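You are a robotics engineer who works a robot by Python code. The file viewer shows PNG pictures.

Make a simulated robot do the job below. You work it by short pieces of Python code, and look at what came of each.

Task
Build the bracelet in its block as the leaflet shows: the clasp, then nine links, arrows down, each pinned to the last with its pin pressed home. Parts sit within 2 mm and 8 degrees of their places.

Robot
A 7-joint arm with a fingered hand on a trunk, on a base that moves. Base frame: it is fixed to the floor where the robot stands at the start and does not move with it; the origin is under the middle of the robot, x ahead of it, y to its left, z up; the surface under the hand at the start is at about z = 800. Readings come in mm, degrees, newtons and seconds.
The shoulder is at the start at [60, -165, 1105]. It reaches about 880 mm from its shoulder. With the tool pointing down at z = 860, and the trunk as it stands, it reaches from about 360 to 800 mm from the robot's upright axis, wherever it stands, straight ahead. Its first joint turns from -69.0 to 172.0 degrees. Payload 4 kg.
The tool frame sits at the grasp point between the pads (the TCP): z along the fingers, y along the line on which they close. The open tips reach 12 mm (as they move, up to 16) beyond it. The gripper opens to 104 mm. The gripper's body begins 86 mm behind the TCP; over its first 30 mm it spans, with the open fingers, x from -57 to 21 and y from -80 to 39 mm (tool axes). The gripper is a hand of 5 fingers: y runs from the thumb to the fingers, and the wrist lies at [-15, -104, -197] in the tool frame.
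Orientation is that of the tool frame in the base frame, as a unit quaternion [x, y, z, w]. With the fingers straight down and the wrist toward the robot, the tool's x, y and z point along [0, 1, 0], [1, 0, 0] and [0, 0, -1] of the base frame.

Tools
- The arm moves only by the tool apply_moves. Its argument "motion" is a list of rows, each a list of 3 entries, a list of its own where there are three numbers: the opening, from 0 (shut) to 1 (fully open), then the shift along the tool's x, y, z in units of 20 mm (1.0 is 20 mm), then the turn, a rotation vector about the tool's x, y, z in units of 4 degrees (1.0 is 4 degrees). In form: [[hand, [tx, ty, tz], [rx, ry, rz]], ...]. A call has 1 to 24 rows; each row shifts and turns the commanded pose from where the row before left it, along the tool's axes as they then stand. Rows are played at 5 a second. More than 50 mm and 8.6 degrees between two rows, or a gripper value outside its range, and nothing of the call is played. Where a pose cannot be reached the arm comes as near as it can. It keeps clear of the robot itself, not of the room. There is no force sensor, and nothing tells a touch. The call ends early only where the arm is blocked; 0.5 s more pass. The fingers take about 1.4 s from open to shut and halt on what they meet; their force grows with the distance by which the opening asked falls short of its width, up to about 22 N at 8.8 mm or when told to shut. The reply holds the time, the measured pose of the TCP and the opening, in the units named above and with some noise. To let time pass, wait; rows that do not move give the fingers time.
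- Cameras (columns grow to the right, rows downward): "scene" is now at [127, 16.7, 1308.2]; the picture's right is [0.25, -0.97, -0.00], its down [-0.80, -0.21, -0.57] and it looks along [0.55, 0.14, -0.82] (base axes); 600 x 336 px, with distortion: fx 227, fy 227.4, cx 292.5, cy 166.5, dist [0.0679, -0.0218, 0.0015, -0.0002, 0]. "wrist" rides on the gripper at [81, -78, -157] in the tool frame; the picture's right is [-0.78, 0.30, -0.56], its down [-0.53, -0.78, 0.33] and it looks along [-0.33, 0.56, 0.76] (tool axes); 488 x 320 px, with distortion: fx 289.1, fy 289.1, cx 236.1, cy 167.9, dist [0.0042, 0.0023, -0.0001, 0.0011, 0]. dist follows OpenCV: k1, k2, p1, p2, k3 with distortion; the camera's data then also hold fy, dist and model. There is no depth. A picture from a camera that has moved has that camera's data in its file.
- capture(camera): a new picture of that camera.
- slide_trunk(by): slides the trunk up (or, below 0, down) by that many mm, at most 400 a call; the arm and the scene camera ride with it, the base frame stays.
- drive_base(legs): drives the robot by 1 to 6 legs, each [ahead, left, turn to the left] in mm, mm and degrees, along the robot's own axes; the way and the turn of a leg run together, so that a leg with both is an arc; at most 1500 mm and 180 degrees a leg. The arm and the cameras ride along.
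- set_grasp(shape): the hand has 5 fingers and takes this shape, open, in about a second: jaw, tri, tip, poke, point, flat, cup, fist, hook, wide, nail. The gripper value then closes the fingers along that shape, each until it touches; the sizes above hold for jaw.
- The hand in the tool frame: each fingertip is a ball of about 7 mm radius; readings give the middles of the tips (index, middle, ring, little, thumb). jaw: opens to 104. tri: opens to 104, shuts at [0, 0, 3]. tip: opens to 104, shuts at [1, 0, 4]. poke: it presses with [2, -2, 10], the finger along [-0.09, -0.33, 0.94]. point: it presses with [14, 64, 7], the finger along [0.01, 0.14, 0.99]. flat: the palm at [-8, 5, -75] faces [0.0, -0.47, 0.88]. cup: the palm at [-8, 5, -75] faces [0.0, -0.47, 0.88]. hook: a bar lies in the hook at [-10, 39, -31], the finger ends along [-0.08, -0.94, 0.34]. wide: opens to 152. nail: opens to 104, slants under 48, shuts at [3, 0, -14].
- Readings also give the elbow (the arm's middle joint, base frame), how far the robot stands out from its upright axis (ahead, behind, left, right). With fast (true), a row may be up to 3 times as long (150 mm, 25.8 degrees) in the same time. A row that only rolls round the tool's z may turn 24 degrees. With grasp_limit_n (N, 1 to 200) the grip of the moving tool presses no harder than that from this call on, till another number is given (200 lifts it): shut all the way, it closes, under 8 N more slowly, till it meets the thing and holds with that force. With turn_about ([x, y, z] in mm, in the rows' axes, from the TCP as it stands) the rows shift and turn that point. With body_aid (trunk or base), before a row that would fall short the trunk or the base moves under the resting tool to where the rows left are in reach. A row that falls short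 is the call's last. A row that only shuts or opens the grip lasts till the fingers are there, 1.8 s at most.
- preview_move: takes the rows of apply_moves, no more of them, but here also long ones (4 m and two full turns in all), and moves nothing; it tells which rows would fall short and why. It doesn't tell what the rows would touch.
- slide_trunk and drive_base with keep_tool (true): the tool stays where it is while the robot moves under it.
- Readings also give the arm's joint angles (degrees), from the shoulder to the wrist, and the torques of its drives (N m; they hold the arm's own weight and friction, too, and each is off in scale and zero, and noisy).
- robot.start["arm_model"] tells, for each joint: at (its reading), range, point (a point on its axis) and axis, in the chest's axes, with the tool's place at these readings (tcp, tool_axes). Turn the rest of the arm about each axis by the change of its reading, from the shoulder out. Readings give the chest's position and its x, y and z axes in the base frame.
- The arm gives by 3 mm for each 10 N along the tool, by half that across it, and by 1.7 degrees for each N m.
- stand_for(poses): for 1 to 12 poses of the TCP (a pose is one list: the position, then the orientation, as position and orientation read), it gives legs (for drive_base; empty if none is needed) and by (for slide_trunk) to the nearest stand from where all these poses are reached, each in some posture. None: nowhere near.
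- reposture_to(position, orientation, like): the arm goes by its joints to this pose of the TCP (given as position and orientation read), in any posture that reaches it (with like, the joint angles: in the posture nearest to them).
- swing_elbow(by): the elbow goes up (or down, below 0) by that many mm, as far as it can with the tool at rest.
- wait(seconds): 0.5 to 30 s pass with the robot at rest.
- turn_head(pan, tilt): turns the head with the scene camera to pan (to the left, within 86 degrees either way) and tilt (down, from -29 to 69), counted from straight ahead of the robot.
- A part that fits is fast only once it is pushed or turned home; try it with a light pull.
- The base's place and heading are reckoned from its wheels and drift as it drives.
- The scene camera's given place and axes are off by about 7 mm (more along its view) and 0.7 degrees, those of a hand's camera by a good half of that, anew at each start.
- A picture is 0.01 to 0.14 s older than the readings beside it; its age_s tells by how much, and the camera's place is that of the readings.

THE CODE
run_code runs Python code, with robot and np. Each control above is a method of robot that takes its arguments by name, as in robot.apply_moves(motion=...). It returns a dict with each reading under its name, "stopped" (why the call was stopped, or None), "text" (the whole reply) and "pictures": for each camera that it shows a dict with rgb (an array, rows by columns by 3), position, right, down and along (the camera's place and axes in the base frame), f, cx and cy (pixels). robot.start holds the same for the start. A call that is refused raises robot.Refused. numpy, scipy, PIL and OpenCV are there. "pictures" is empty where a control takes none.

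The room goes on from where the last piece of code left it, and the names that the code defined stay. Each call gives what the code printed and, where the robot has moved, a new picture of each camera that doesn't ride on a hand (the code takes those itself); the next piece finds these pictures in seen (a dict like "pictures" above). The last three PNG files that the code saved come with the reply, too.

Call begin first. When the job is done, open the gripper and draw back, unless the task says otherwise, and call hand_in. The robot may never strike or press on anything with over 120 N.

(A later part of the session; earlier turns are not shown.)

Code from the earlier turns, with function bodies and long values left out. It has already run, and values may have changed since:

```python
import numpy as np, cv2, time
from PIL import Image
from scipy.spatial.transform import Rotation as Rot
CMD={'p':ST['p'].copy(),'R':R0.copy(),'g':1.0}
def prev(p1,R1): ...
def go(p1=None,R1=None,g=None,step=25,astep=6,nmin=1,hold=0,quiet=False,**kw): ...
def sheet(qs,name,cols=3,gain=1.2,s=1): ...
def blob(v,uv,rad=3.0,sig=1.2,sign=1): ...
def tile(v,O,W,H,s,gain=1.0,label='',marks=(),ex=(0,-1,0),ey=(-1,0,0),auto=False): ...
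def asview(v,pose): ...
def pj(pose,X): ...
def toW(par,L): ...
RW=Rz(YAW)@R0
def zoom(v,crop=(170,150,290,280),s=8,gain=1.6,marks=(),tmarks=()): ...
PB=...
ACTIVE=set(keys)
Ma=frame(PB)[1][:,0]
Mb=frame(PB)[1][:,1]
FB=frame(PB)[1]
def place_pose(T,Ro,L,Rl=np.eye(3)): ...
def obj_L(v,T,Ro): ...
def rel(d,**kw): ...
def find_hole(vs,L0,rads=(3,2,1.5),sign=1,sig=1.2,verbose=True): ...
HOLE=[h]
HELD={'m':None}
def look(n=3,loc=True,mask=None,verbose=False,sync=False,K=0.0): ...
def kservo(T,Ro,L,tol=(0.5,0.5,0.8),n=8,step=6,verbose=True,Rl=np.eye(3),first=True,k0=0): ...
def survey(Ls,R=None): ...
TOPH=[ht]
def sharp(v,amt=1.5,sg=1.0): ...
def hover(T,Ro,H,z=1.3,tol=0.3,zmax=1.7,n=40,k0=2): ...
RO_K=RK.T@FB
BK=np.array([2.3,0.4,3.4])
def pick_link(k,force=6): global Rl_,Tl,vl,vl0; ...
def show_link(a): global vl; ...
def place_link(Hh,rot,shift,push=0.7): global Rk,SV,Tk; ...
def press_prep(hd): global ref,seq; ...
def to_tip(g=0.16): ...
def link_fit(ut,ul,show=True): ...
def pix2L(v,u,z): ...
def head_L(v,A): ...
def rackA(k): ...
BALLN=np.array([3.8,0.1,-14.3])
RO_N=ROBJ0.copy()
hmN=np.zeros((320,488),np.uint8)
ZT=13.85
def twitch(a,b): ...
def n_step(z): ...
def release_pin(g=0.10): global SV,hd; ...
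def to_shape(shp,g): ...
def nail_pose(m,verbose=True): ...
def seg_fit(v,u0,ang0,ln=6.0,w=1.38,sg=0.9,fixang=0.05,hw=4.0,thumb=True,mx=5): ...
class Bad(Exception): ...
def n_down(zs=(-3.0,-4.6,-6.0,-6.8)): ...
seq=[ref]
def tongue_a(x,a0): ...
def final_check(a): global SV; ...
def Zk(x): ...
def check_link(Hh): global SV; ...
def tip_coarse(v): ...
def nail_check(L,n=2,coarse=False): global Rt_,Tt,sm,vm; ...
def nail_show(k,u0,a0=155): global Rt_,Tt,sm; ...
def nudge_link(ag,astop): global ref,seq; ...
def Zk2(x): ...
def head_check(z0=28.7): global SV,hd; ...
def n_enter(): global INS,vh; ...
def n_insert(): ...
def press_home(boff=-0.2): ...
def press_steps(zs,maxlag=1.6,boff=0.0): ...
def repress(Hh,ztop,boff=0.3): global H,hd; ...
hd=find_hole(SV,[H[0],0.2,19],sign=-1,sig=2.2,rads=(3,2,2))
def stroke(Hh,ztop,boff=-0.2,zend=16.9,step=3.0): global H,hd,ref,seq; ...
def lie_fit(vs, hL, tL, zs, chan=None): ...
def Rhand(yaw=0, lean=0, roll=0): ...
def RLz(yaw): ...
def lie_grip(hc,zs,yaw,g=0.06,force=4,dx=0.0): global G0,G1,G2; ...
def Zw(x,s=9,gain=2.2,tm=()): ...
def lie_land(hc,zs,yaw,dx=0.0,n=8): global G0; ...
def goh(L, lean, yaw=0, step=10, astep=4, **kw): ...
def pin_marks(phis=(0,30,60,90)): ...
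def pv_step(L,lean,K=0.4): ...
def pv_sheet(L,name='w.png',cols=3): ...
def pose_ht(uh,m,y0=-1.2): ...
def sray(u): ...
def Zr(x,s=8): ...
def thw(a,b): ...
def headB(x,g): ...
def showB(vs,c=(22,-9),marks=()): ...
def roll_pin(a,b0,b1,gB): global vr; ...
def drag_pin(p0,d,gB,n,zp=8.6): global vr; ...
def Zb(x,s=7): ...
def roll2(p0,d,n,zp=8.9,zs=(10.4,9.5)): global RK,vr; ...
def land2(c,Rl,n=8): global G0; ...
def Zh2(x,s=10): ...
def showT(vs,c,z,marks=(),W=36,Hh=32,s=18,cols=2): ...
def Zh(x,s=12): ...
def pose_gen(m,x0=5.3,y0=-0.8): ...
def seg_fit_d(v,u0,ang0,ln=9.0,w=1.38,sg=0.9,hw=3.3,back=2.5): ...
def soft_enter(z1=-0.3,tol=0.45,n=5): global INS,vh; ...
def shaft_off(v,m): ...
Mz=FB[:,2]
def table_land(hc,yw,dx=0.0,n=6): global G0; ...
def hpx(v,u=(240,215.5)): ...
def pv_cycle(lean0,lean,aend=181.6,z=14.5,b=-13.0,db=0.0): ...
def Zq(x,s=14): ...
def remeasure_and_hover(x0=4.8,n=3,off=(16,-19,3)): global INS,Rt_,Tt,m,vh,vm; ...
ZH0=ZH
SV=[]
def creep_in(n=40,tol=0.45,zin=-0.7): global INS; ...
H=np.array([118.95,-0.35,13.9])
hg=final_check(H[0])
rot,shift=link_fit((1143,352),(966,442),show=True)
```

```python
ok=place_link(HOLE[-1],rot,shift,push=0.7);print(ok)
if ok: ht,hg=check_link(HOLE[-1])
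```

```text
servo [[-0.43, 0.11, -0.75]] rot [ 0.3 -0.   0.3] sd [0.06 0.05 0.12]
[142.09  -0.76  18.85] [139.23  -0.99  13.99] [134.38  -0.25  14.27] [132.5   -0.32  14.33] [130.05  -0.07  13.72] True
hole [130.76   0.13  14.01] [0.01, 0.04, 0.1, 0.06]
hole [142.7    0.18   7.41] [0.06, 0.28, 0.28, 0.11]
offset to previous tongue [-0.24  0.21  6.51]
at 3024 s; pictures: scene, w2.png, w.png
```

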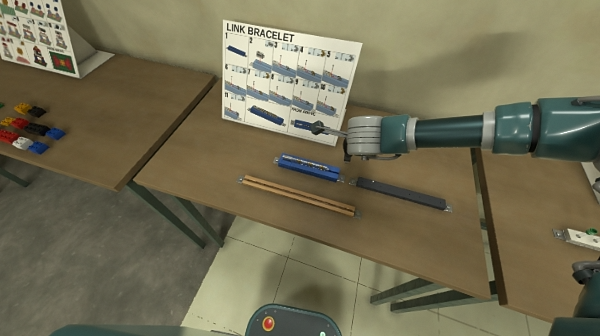

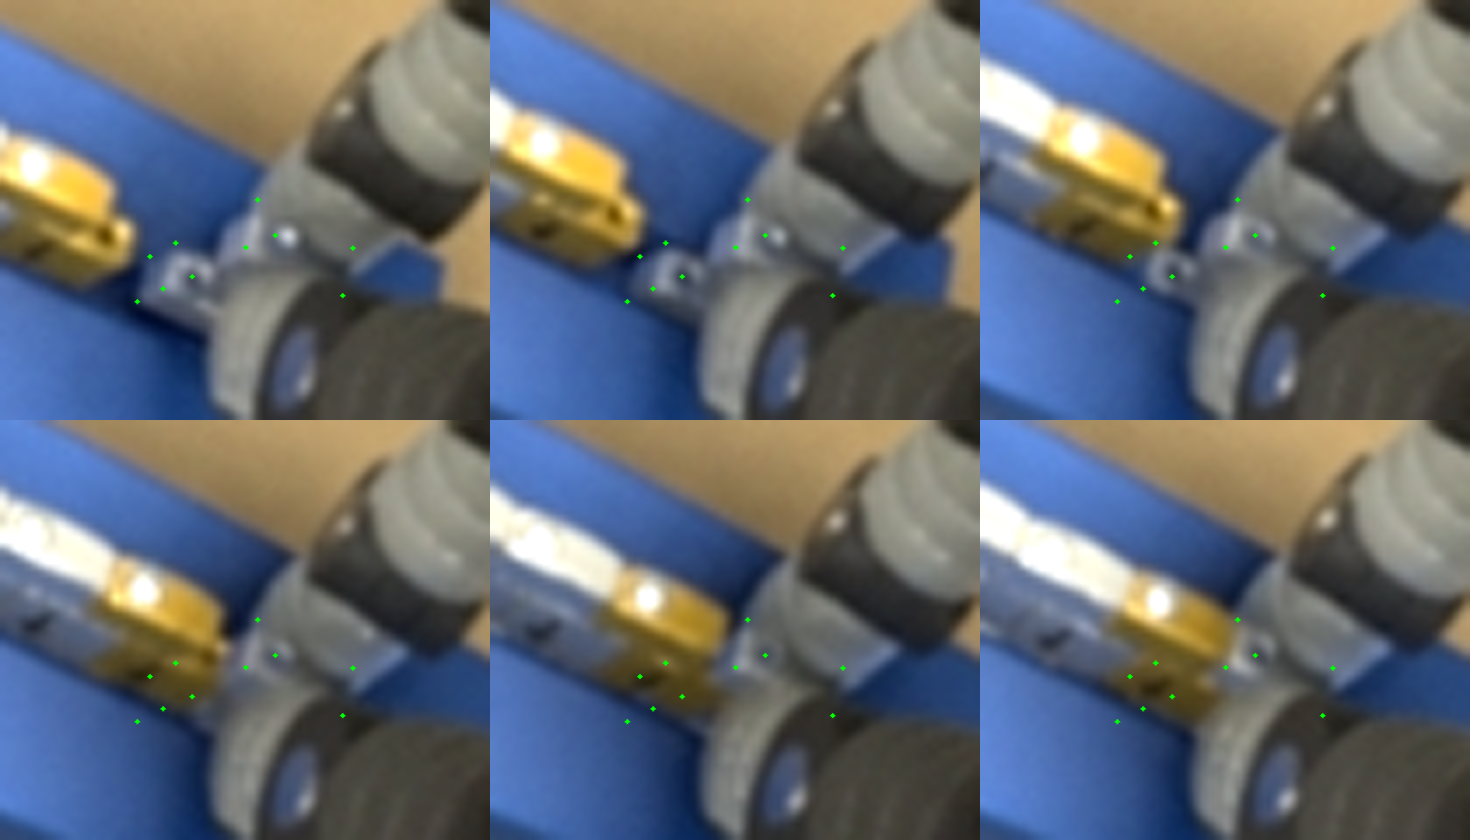

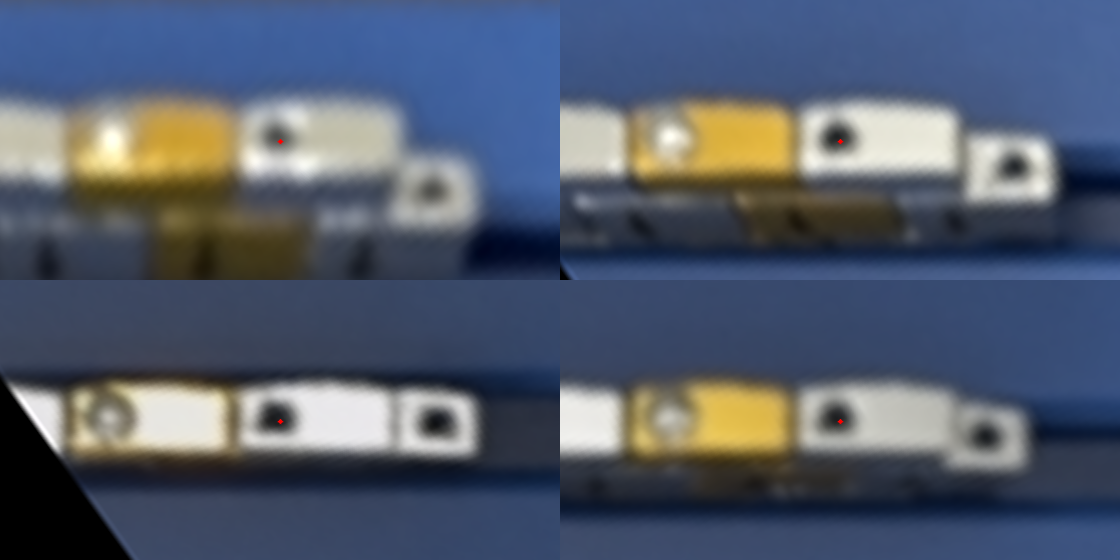

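```python
TOPH.append(ht);HOLE.append(hg)
R=place_pose(BK,RO_K,[0,0,0])[1];print(np.degrees(Rot.from_matrix(FB.T@R@RO_N).as_rotvec()).round(1))
go(toW(PB,[165,5,70]),quiet=True)
P_=toW(PB,[168,0,34]);t=prev(P_,R).split('\n')[0];print(t[:150])
go(P_,R,step=12,astep=4,quiet=True);va=look(n=16,K=0.6)
sheet([tile(asview(va,va['pose']),toW(PB,[124,-3.2,7]),60,26,22,ex=Ma,ey=-Mz,auto=True)],'w.png',cols=1)
```

```text
[19.3  5.3 -0. ]
every row is in reach
at 3027 s; pictures: scene, w.png
```

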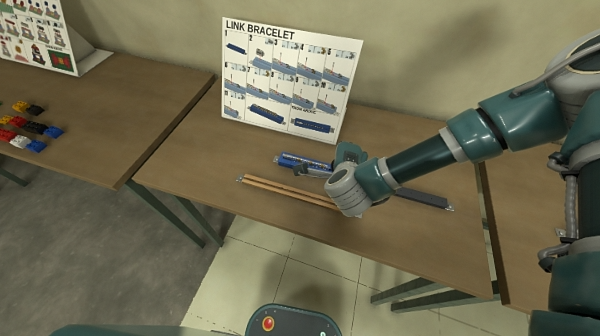

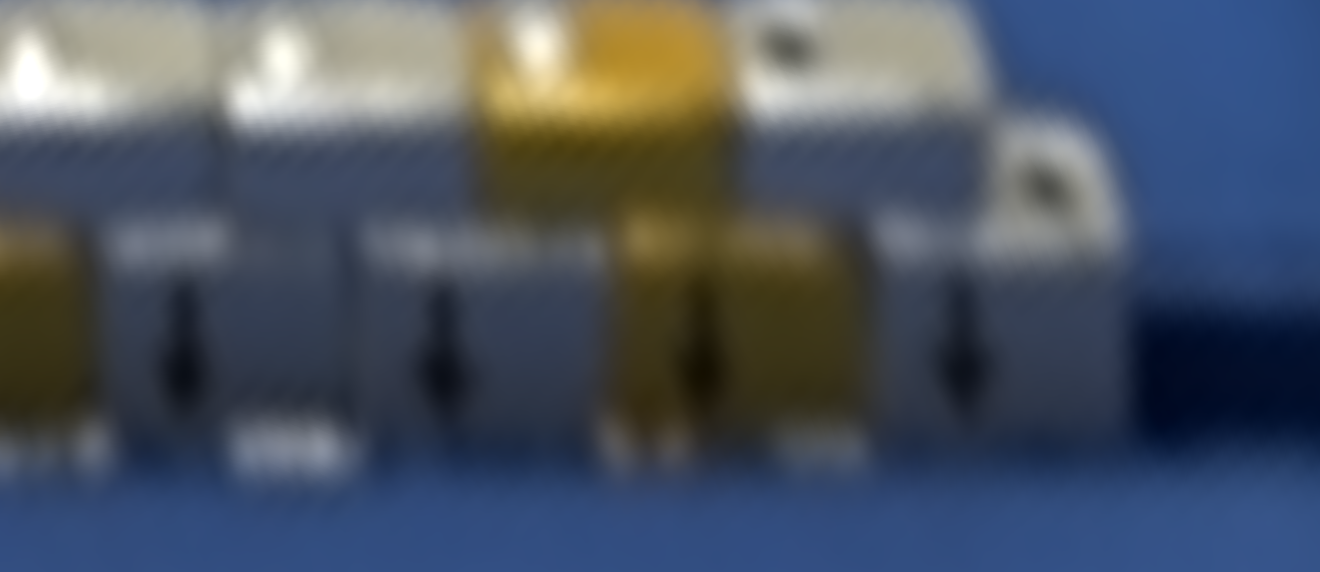

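```python
go(toW(PB,[200,0,70]),RW,quiet=True,step=15)
to_shape('nail',0.11)
A=rackA(1);SP=survey([(A[0]+30,-25,42),(A[0]+90,15,42),(A[0]+70,60,42),(A[0]+40,35,42)])
hA=find_hole(SP,A+[1.2,0.7,0],sign=-1,sig=2.0,rads=(4,2,2));print(hA-A)
sheet([tile(asview(v,v['pose']),toW(PB,[A[0],0,6.25]),26,22,14,ex=Ma,ey=-Mb,auto=True,marks=[toW(PB,hA)]) for v in SP],'w.png',cols=4)
```

```text
[  3.2  13.4 -14.7   2.4 -14.  -14.9]
hole [274.51   0.11   6.37] [0.03, 0.03, 0.13, 0.11]
[0.91621935 0.70602844 0.12159278]
at 3046 s; pictures: scene, w.png
```

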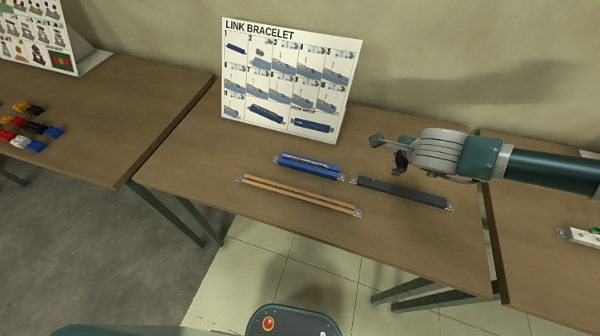

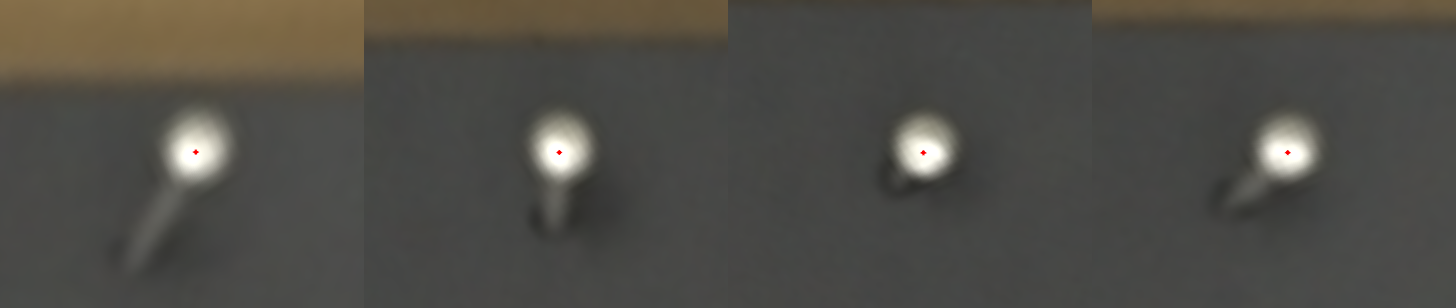

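```python
HELD['m']=None;tg=hA+[0.0,0.7,0]
P_,R_=place_pose(BALLN,RO_N,tg+[0,0,35]);go(P_,R_,quiet=True,step=12)
v=kservo(BALLN,RO_N,tg+[0,0,15],tol=(0.8,0.8,1.5),n=3,step=8)
v=kservo(BALLN,RO_N,tg+[0,0,6.1],tol=(0.4,0.5,0.35),k0=1,n=40,first=False,verbose=False)
N0=look(n=8);p=obj_L(N0,BALLN,RO_N)[0]-hA;print('hand-head',p.round(2),N0['sd'].round(2),N0['tips'][[0,4]].ravel())
b=blob(N0,pj(N0['pose'],toW(PB,hA)),4.5,sig=1.8,sign=-1);print('head px',np.round(b[:2],2),pj(N0['pose'],toW(PB,hA)).round(2))
def Zn(x,s=11): return zoom(sharp(x,1),crop=(205,195,260,238),s=s,gain=2.8,tmarks=[BALLN,[3.8,0,ZT]])
if abs(p[0])<0.55 and 5.6<p[2]<6.6:
    go(g=0.0,hold=2,grasp_limit_n=3,quiet=True);HELD['m']=hmN;N1=look(n=6);print(' closed',(N1['L']-N0['L']).round(2),N1['tips'][[0,4]].ravel(),N1['w'])
    rel([0,0,3],step=1.0);N2=look(n=6);print(' lifted',(N2['L']-N0['L']).round(2),N2['tips'][[0,4]].ravel(),N2['w'])
    sheet([Zn(x,10) for x in (N0,N1,N2)],'w.png',cols=3)
```

```text
servo [[-0.91, 0.29, -1.26], [-0.5, -0.87, 0.33], [0.32, -0.08, 0.14]] rot [ 0.3 -0.1  0.2] sd [0.17 0.09 0.2 ]
hand-head [0.37 0.29 6.31] [0.18 0.11 0.23] [  3.2  13.4 -14.7   2.4 -14.  -14.9]
head px [235.05 214.75] [235.34 215.05]
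 closed [-0.09  0.37 -0.13] [  4.4   3.8 -12.9   3.   -8.5 -14.5] 0.0
 lifted [-0.2   0.86  3.01] [  4.4   3.8 -12.9   3.   -8.5 -14.5] 0.0
at 3063 s; pictures: scene, w.png
```

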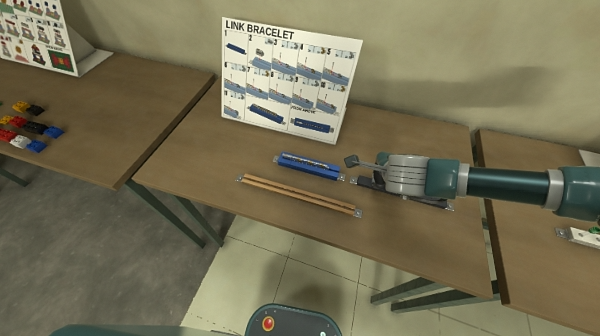

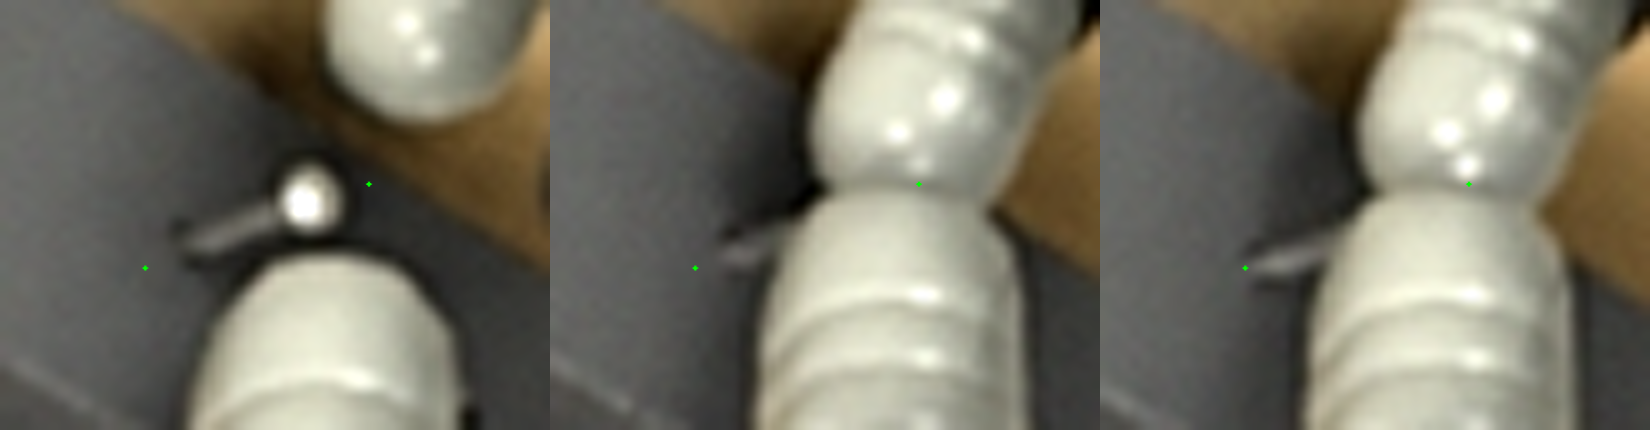

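```python
LS=[]
for d in ([-0.5,-0.4,1.5],[-0.3,-0.2,1.5],[0,0,1.5],[0,0,3]):
    rel(d,step=0.8);x=look(n=5);LS.append(x);print((obj_L(x,BALLN,RO_N)[0]-rackA(1)).round(2),x['tips'][[0,4]].ravel())
sheet([Zn(x,11) for x in LS],'w.png',cols=2)
```

```text
[ 0.09  1.76 10.5 ] [  4.4   3.8 -12.9   3.   -8.5 -14.5]
[-0.89  1.05 13.56] [  4.4   3.8 -12.9   3.   -8.5 -14.5]
[-0.55  0.54 14.32] [  4.4   3.8 -12.9   3.   -8.5 -14.5]
[ 0.33  0.71 16.19] [  4.4   3.8 -12.9   3.   -8.5 -14.5]
at 3068 s; pictures: scene, w.png
```

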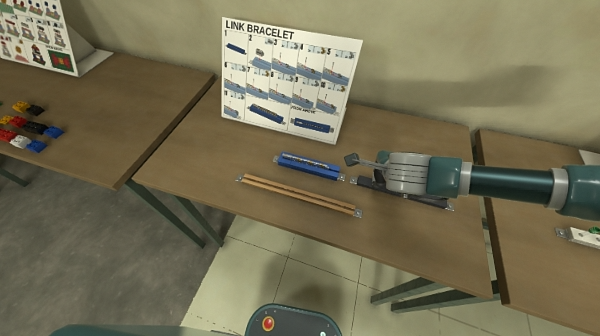

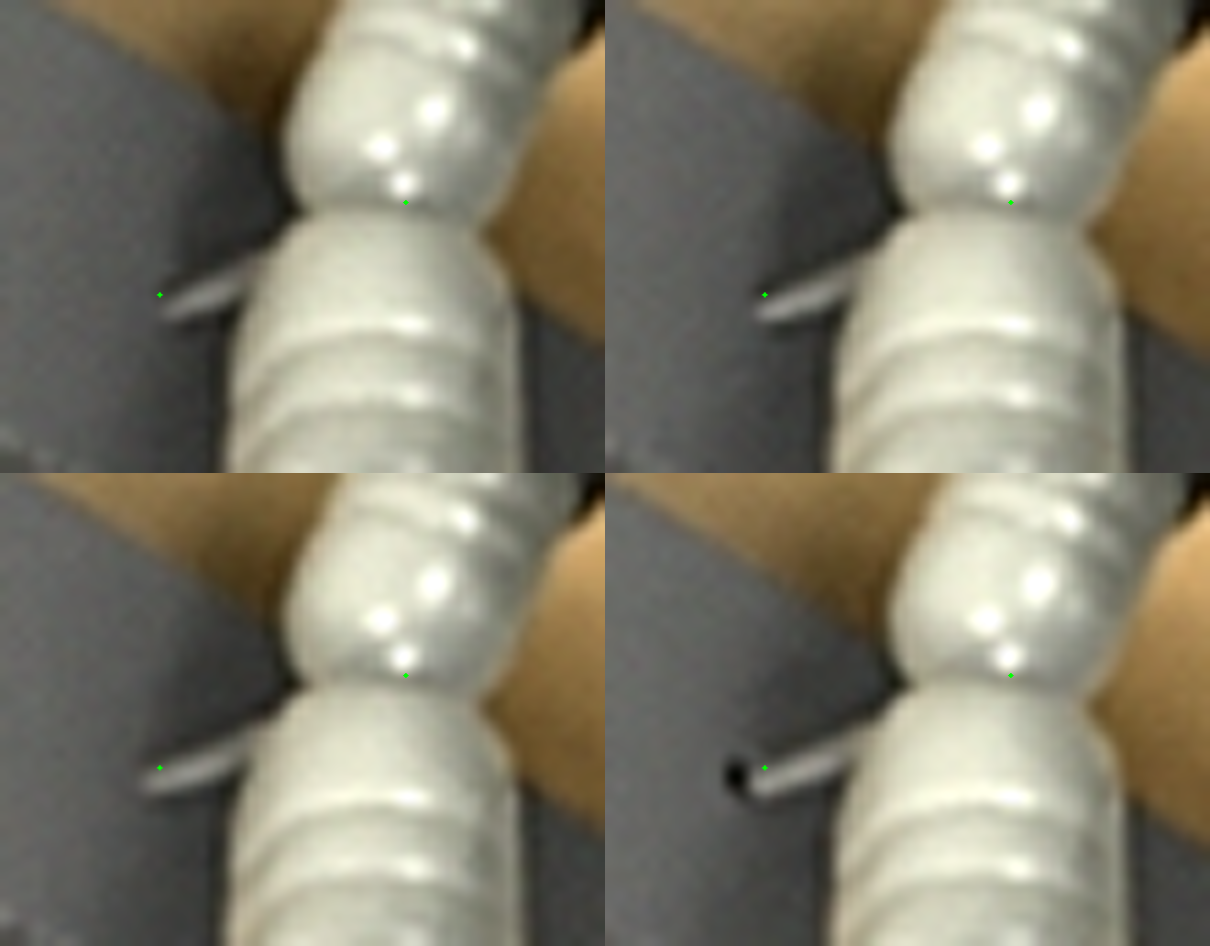

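```python
ACTIVE.add(('rh',1));rel([0,0,26],step=5)
m=np.array([218.2,223.5,-0.43,0]);Tt,Rt_=pose_gen(m,x0=4.3,y0=-1.0)
P_,R_=place_pose(Tt,Rt_,[185,-15,24]);go(P_,R_,step=12,astep=2,quiet=True)
C0=np.array([165,-12.0,0])
v=kservo(Tt,Rt_,C0+[0,-3,8],tol=(1.5,1.5,1),n=3,step=6,verbose=False);vm=look(n=10)
m=seg_fit(vm,m[:2],m[2],ln=7,fixang=0.1);print(m.round(2),vm['tips'][[0,4]].ravel());Tt,Rt_=pose_gen(m,x0=4.3,y0=-1.0)
Image.fromarray(zoom(sharp(vm,1),crop=(203,203,248,238),s=16,gain=2.6,tmarks=[Tt,Tt+Rt_[:,2]*8,Tt+Rt_[:,2]*21.3])).save('w.png')
assert m[3]<4
v=kservo(Tt,Rt_,C0+[0,0,3.0],tol=(1.5,1.5,0.5),n=4,step=2,verbose=False,first=False,k0=1);vt=look(n=8)
m=seg_fit(vt,m[:2],m[2],ln=7,fixang=0.1);print(m.round(2),(obj_L(vt,Tt,Rt_)[0]-C0).round(2),vt['tq'][:3]);TS=[vt]
for z in (2.0,1.4,0.9,0.4,-0.1,-0.6,-1.1):
    go(toW(PB,C0+[0,0,z])-vt['Rt']@Tt,step=1,quiet=True);x=look(n=8);TS.append(x);mx=seg_fit(x,m[:2],m[2],ln=7,fixang=0.1);X=toW(PB,pix2L(x,mx[:2],0.0));l=obj_L(x,Tt,Rt_)[0]-C0
    print(z,l.round(2),mx.round(2),twitch(vt,x).round(2),x['tq'][:3],'if touching',(x['Rt'].T@(X-x['pt'])).round(2))
    if np.linalg.norm(mx[:2]-m[:2])>0.6 or np.nanmax(abs(twitch(vt,x)))>0.45 or l[2]<-0.3 or l[2]-z>1.4: break
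rel([0,0,6],step=2)
```

```text
tip [ 3.79 -1.82 13.83] head [ 4.33 -0.99 -7.45] [234.4 216.1] tilt [-2.3 -1.4  0. ] chi [ 0. -0.  0.  0.  0.  0.]
[218.   223.33  -0.38   1.57] [  4.4   3.8 -12.9   3.   -8.5 -14.5]
tip [ 3.97 -1.78 13.84] head [ 3.98 -1.16 -7.45] [234.7 216.6] tilt [-1.7 -0.   0. ] chi [ 0.   0.  -0.2 -0.3 -0.2 -0. ]
[218.48 223.25  -0.4    2.14] [-0.19 -0.31  2.84] [17.98, 0.31, 7.28]
2.0 [-1.   -0.86  1.22] [218.61 223.16  -0.38   2.21] [ 0.2  -0.02 -0.03 -0.05] [18.0, 1.23, 7.33] if touching [ 3.   -0.87 15.08]
1.4 [-0.92 -0.79  1.28] [218.64 223.16  -0.39   2.28] [ 0.19 -0.02 -0.08 -0.06] [18.03, 0.53, 7.51] if touching [ 2.95 -0.83 15.14]
0.9 [-1.22 -0.12  0.81] [218.43 223.26  -0.39   2.06] [ 0.21 -0.01 -0.04 -0.05] [17.59, 0.18, 7.4] if touching [ 3.3  -1.19 14.66]
0.4 [-0.46  0.91  0.31] [218.58 223.22  -0.4    2.19] [ 0.12 -0.   -0.05 -0.05] [17.87, 0.48, 7.43] if touching [ 3.43 -1.34 14.15]
-0.1 [-0.48  0.93  0.34] [218.58 223.24  -0.41   2.12] [ 0.11 -0.03 -0.05 -0.03] [18.0, 0.31, 7.53] if touching [ 3.41 -1.34 14.19]
-0.6 [-0.46  0.68  0.07] [218.94 222.88  -0.37   2.38] [ 0.16 -0.02 -0.01 -0.05] [17.74, 0.78, 7.03] if touching [ 3.37 -1.08 13.92]
-1.1 [-0.49  0.55 -0.17] [219.02 222.9   -0.38   2.29] [ 0.33 -0.1   0.12  0.  ] [16.51, 0.79, 6.18] if touching [ 3.41 -1.16 13.68]
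at 3085 s; pictures: scene, w.png
```

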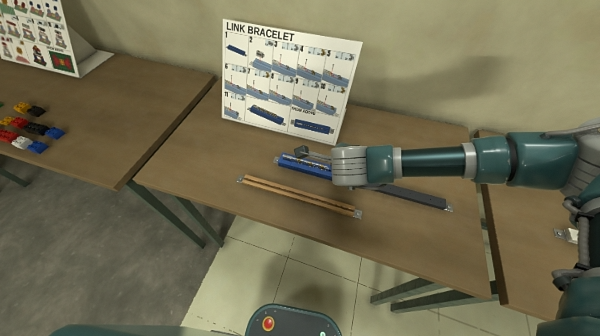

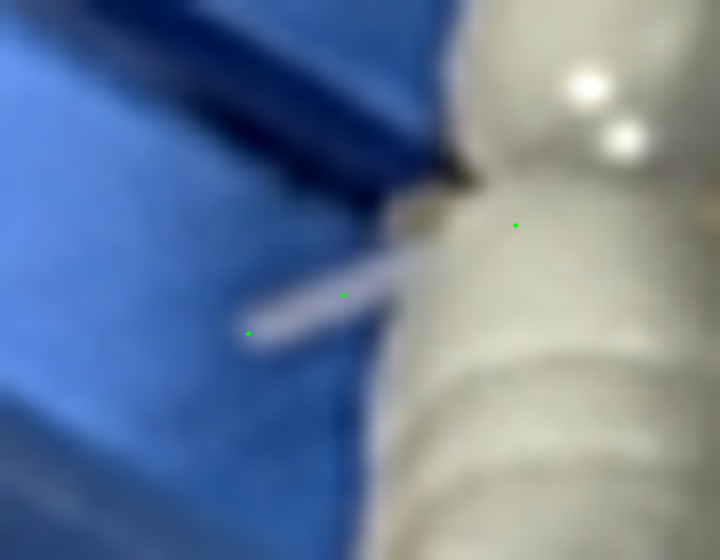

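```python
ZH=-7.3;H=TOPH[-1].copy();H[2]=13.9;print(H)
rel([0,-3,12],step=4)
go(toW(PB,H+[18,-23,4])-CMD['R']@Tt,step=6,quiet=True);vm=look(n=10,K=0.4)
m=seg_fit(vm,(218.2,223.2),-0.39,ln=7,fixang=0.1);print(m.round(2),vm['tips'][[0,4]].ravel());Tt,Rt_=pose_gen(m,x0=4.3,y0=-1.0)
v=kservo(Tt,Rt_,H+[0,0,5.5],tol=(.8,.8,1),n=3,step=5)
vh=hover(Tt,Rt_,H,z=1.8,tol=0.4,zmax=2.2);INS=[vh];tw=twitch(vm,vh);print('twitch',tw.round(2),(obj_L(vh,Tt,Rt_)[0]-H).round(2),vh['tq'][:3])
sheet([Zq(x,16) for x in (vm,v,vh)],'w.png',cols=3)
```

```text
[130.76169166   0.12789876  13.9       ]
[217.55 223.7   -0.39   1.65] [  4.9   3.9 -12.8   3.   -8.5 -14.5]
tip [ 4.15 -2.15 13.98] head [ 3.96 -1.17 -7.3 ] [234.6 216.6] tilt [-2.6  0.5  0. ] chi [ 0.   0.  -0.2 -0.3 -0.2 -0. ]
 servo [[-1.03, 1.33, -0.05], [0.75, -0.45, 0.45]] rot [0.3 0.1 0.2] sd [0.06 0.04 0.1 ]
 hover 3 [[0.03, 0.93, 2.45], [-0.74, 0.17, 1.4], [0.37, 0.02, 1.65]] mean [-0.11  0.37  1.83] sd [0.46 0.4  0.45]
twitch [ 0.12  0.16 -0.35 -0.09] [0.32 0.01 1.68] [18.98, 0.32, 7.97]
at 3095 s; pictures: scene, w.png
```

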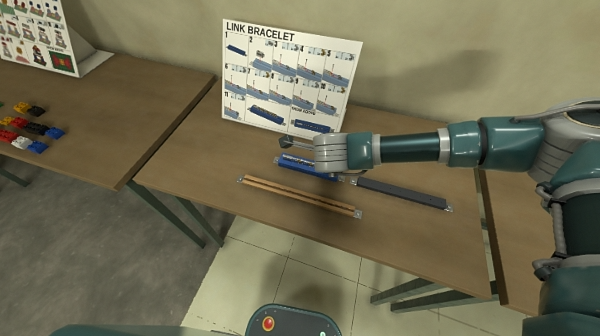

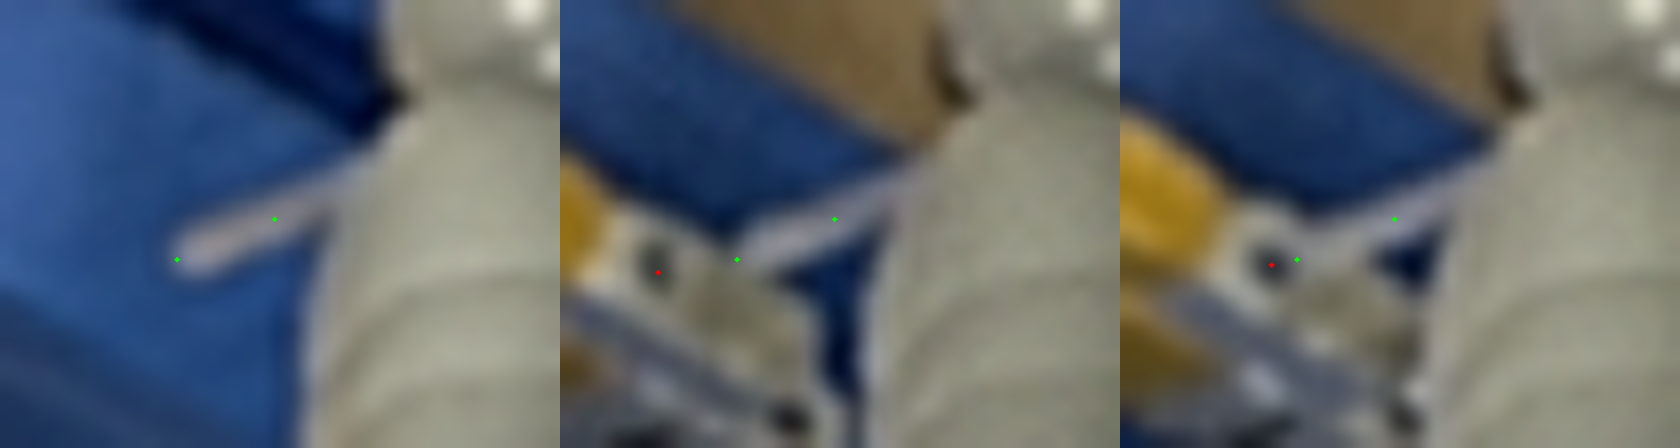

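```python
e=creep_in()
sheet([Zq(x,14) for x in INS[-3:]],'w.png',cols=3);print(INS[-1]['tq'][:3])
```

```text
[[0.32, 0.01, 1.68, 1.77], [0.44, -0.22, 1.16, 1.07], [0.44, -0.19, 1.2, 0.91], [-0.49, 0.2, 1.57, 0.71], [-0.19, -1.01, 0.7, 0.3], [0.62, 0.14, 1.36, 0.6], [-0.13, -0.45, -0.1, 0.25], [-0.33, 0.28, -0.43, -0.45], [-0.35, 0.28, -0.43, -1.15], [-0.33, 0.1, -2.16, -1.86]]
[19.17, -0.01, 7.68]
at 3103 s; pictures: scene, w.png
```

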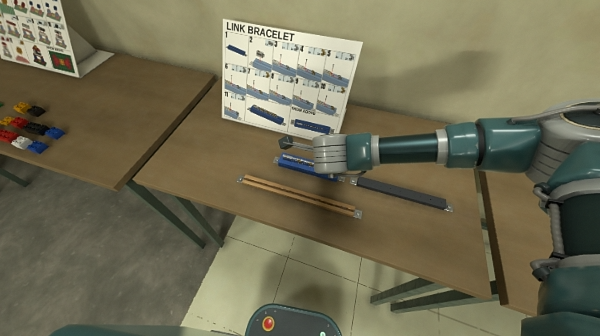

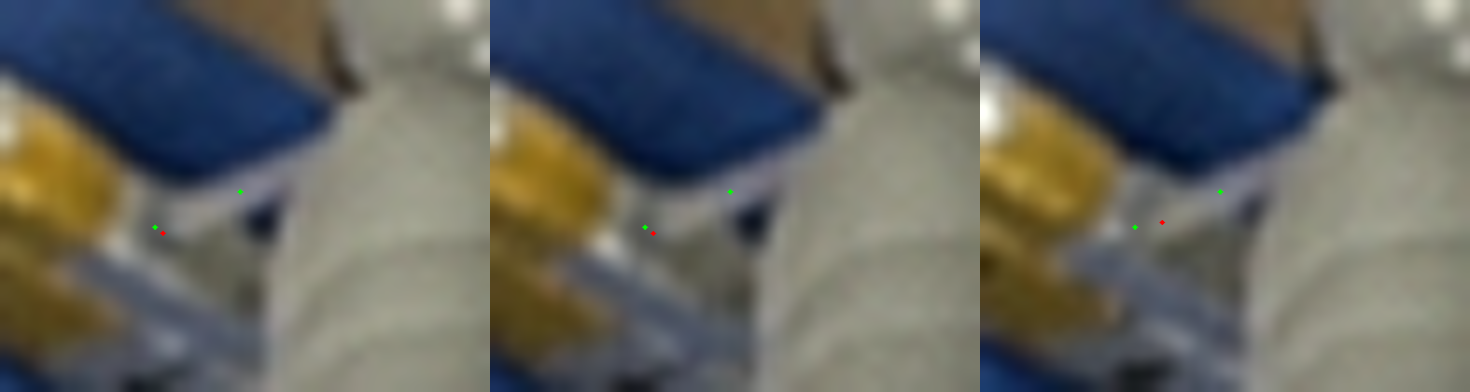

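```python
zz=n_down((-3.6,-5.0,-6.2));print(zz)
sheet([Zq(x,12) for x in INS[-3:]],'w2.png',cols=3)
if zz<-4.9:
    release_pin(0.12);ZH=ZH0
    hg=find_hole(SV,[H[0]+12,0,7.7]);print(hd,hg)
```

```text
-3.6 [ 0.74  0.07 -4.19] twitch [ 0.11  0.02 -0.08  0.02] [18.8, 0.18, 7.59]
-5.0 [ 0.81 -0.12 -5.6 ] twitch [ 0.11 -0.03 -0.06  0.  ] [18.59, 0.35, 7.36]
-6.2 [ 0.02 -0.68 -6.35] twitch [ 0.08 -0.08  0.02 -0.01] [17.73, 0.35, 6.9]
-6.351412150430884
hole [130.55  -0.56  28.64] [0.08, 0.12, 0.09]
hole [143.38   0.08   7.44] [0.05, 0.02, 0.16, 0.11]
[130.54963763  -0.56418189  28.64120878] [143.37550001   0.08080085   7.44228157]
at 3115 s; pictures: scene, w2.png, w.png
```

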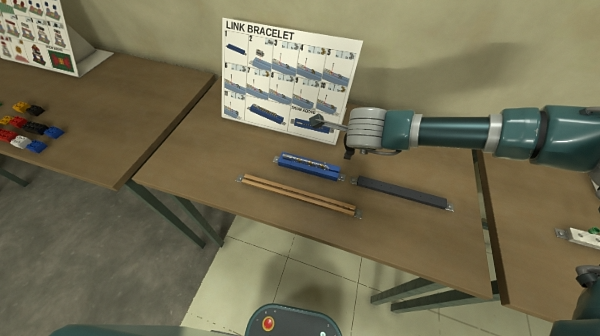

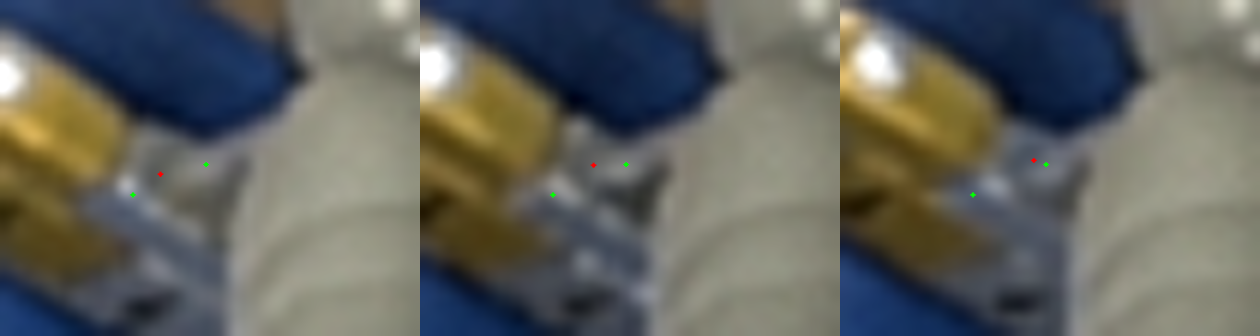

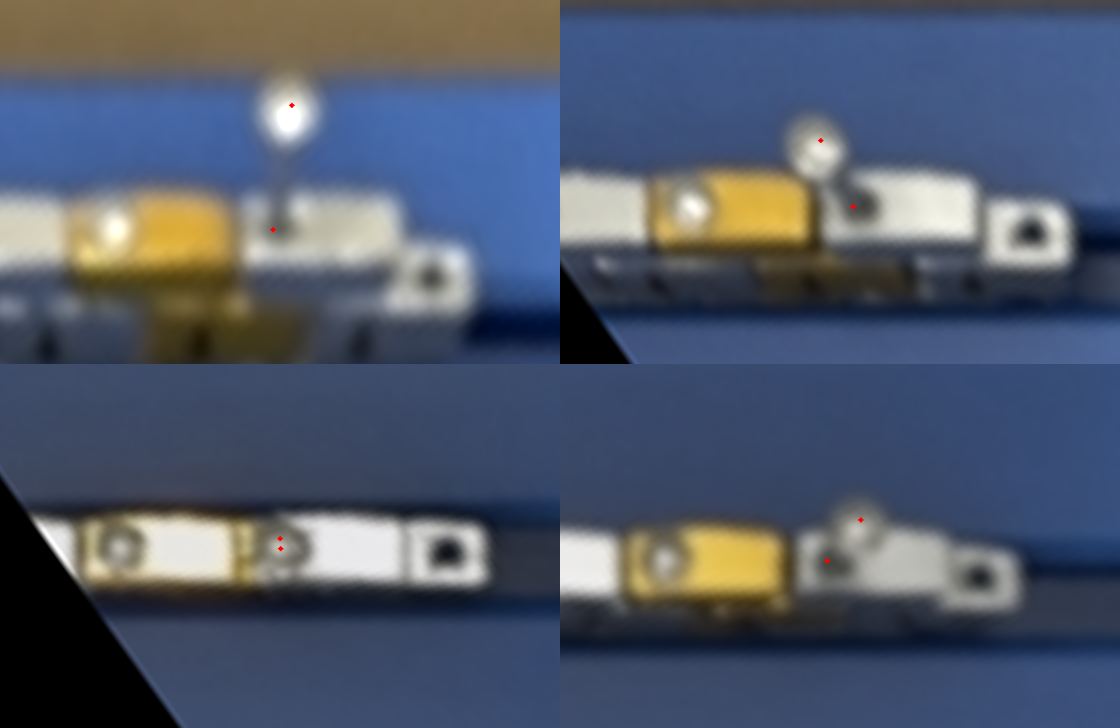

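```python
nudge_link(hg[0],142.8);hg=head_check();print(hd,hg)
```

```text
servo [[-1.9, 0.26, 1.88], [0.26, -0.71, -1.01], [0.97, 0.28, -1.39], [0.32, -0.48, -0.33]] rot [-0.2 -0.1 -0.2] sd [0.07 0.08 0.1 ]
[  99.   17. -144.  119. -163.   78.  -32.] [143.01  -0.11   7.6 ]
[154.68   0.     9.  ] [155.21  -0.57   8.62] finger [-0.01 -0.  ] [3.7 0.1 3.3] [18.58, -0.24, 4.87, 0.46]
   tongue [142.87  -0.02   7.6 ]
[154.13   0.     9.  ] [153.94  -0.46   8.69] finger [-0.   -0.02] [3.7 0.1 3.3] [17.97, -0.41, 4.77, 0.25]
   tongue [142.99  -0.13   7.6 ]
[153.58   0.     9.  ] [154.03  -0.7    9.24] finger [0.   0.03] [3.7 0.1 3.3] [18.74, 0.69, 4.75, 0.34]
   tongue [142.98   0.14   7.6 ]
[153.03   0.     9.  ] [154.08  -0.67   9.2 ] finger [-0.    0.02] [3.7 0.1 3.3] [18.41, 0.21, 4.96, 0.29]
   tongue [143.02   0.14   7.6 ]
[152.48   0.     9.  ] [153.19  -1.24   9.76] finger [ 0.01 -0.01] [3.7 0.1 3.3] [18.75, 0.26, 4.88, 0.56]
   tongue [143.13  -0.1    7.6 ]
[151.93   0.     9.  ] [152.91  -0.57   9.33] finger [-0.03 -0.03] [3.7 0.1 3.3] [18.59, -0.34, 4.95, 0.14]
   tongue [142.91  -0.27   7.6 ]
[151.38   0.     9.  ] [152.12  -1.09   9.8 ] finger [-0.05 -0.02] [3.7 0.1 3.3] [18.46, 0.37, 4.9, 0.44]
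   tongue [142.11  -0.46   7.6 ]
hole [130.13  -0.67  28.65] [0.23, 0.18, 0.43]
hole [142.9   -0.12   7.38] [0.09, 0.19, 0.08, 0.09]
[130.12670023  -0.66531524  28.65224836] [142.89667052  -0.12347606   7.38150669]
at 3143 s; pictures: scene, w2.png, w.png
```

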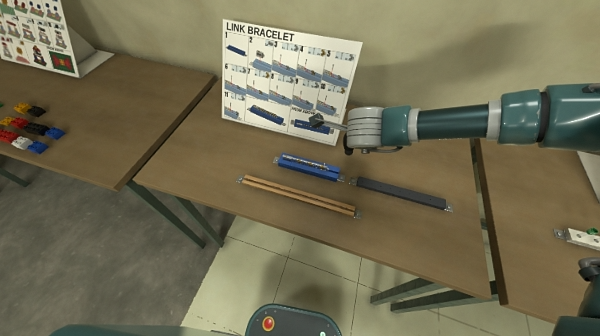

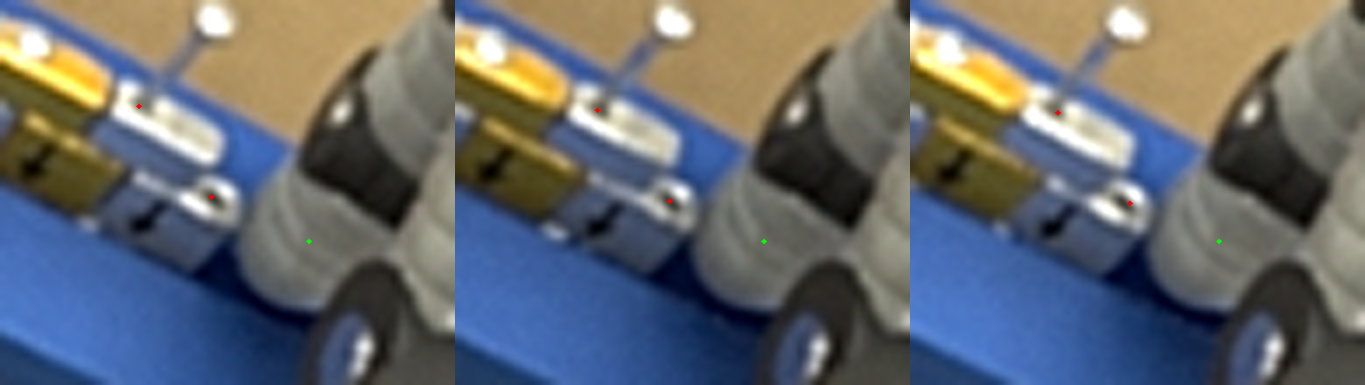

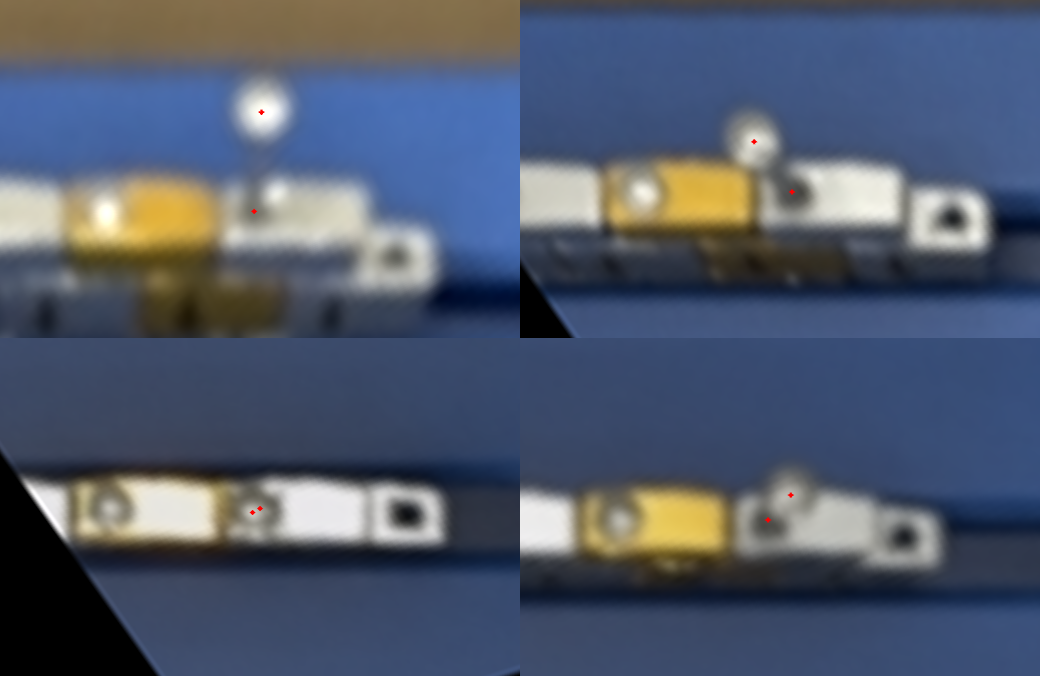

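```python
H=np.array([130.88,-0.1,13.9])
press_prep(hd)
ok=press_steps([35,33.3,31.3,29,26.5],maxlag=2.4);print(ok)
sheet([Zk(x) for x in seq[-6:]],'w2.png',cols=3)
rel([0,0,6],step=3);rel([0,0,35],step=10)
hg=head_check(z0=21.3);print(hd,hg)
```

```text
servo [[0.05, 0.12, -1.2], [0.23, -0.04, -0.63]] rot [-0.1  0.1  0.1] sd [0.06 0.06 0.11]
 servo [[-0.3, -1.13, 0.08], [0.45, 0.02, -0.2], [-0.43, -0.54, -0.65], [0.71, -0.6, -0.73], [-0.39, -0.16, -0.12]] rot [-0.2  0.1  0.1] sd [0.06 0.06 0.11]
[  90.   25. -126.  119. -164.   84.  -50.] [1.7 0.7 2.8]
[130.13  -0.67  35.  ] [130.18  -1.15  35.11] finger [-0.03  0.04] [ 1.6 -0.4  4. ] [16.99, -0.41, 6.04, 0.61]
[130.34  -0.51  33.3 ] [129.88  -0.36  34.  ] finger [-1.04  2.92] [ 2.4 -0.8  3.5] [16.15, 0.08, 5.21, 0.75]
[130.59  -0.32  31.3 ] [130.02  -0.76  31.6 ] finger [-0.88  2.29] [ 1.6 -0.7  2.4] [16.87, 0.35, 5.6, 0.76]
[130.88  -0.1   29.  ] [130.78   0.15  29.65] finger [ 0.12 -0.57] [1.2 2.5 3.9] [17.33, -0.25, 5.88, 0.44]
[130.88  -0.1   26.5 ] [130.13   0.56  27.33] finger [-0.13 -0.44] [2.2 1.4 3.1] [16.2, -0.35, 5.17, 0.67]
True
hole [130.74   0.25  20.89] [0.15, 0.25, 0.41]
hole [142.82   0.04   7.41] [0.08, 0.09, 0.07, 0.04]
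[130.74406929   0.24863917  20.88530519] [142.81930185   0.03639454   7.41454626]
at 3170 s; pictures: scene, w2.png, w.png
```

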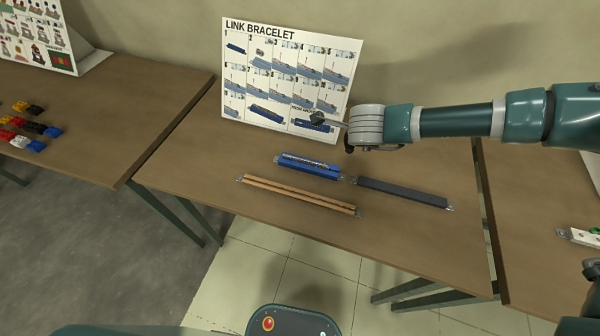

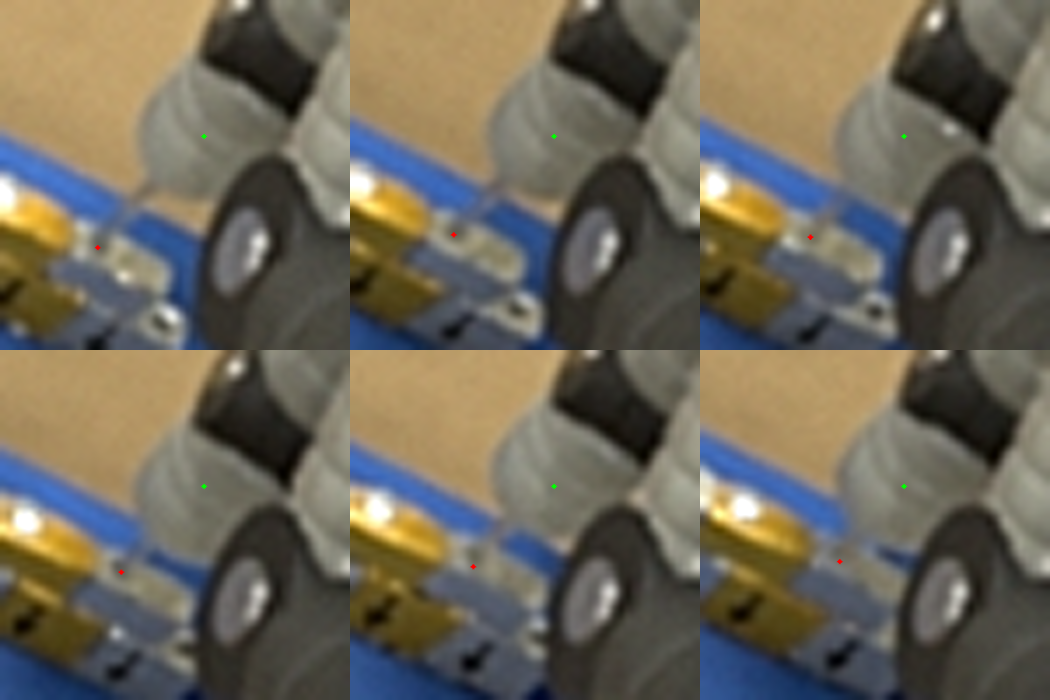

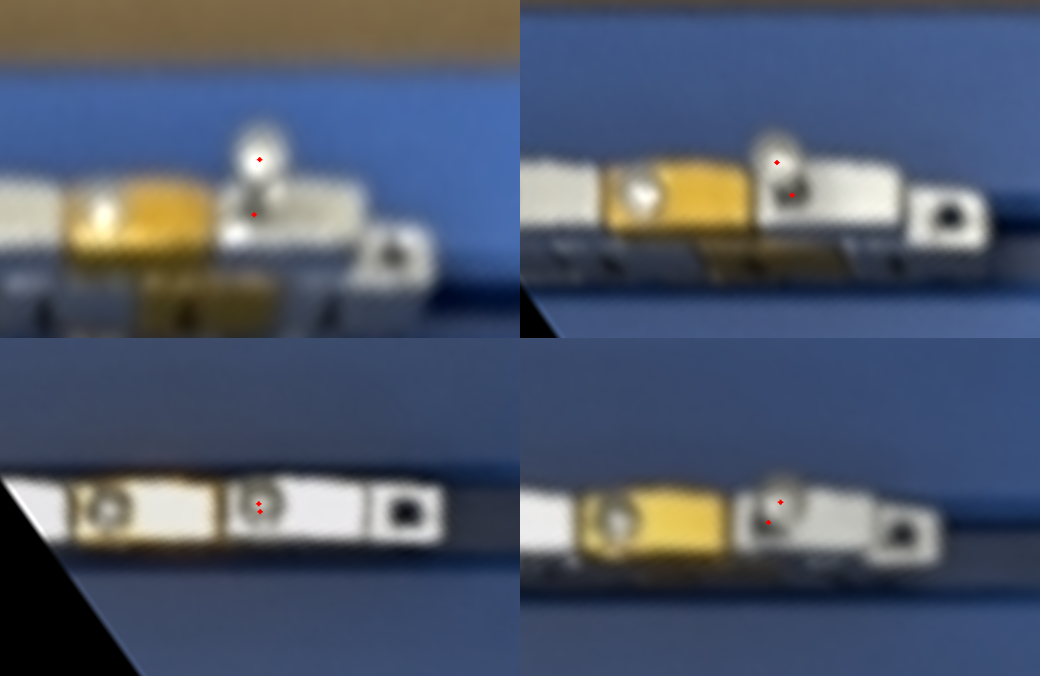

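```python
stroke([130.8,0.15,13.9],20.9)
hg=final_check(H[0]);print(hg)
```

```text
servo [[0.14, 0.27, 0.48]] rot [-0.2  0.1 -0.1] sd [0.06 0.07 0.11]
[  90.   26. -126.  119. -164.   84.  -50.] [3.2 0.3 3.1] ball px [-1.38  0.01] [18.22, 0.41, 6.84, 0.91]
[130.56   0.55  19.87] [0.05 1.22] [1.4 0.2 2.5] [14.89, 0.04, 3.94, 0.99]
hole [142.95  -0.1    7.59] [0.1, 0.11, 0.03, 0.04]
[142.94518995  -0.0994461    7.58989108]
at 3186 s; pictures: scene, w2.png, w.png
```

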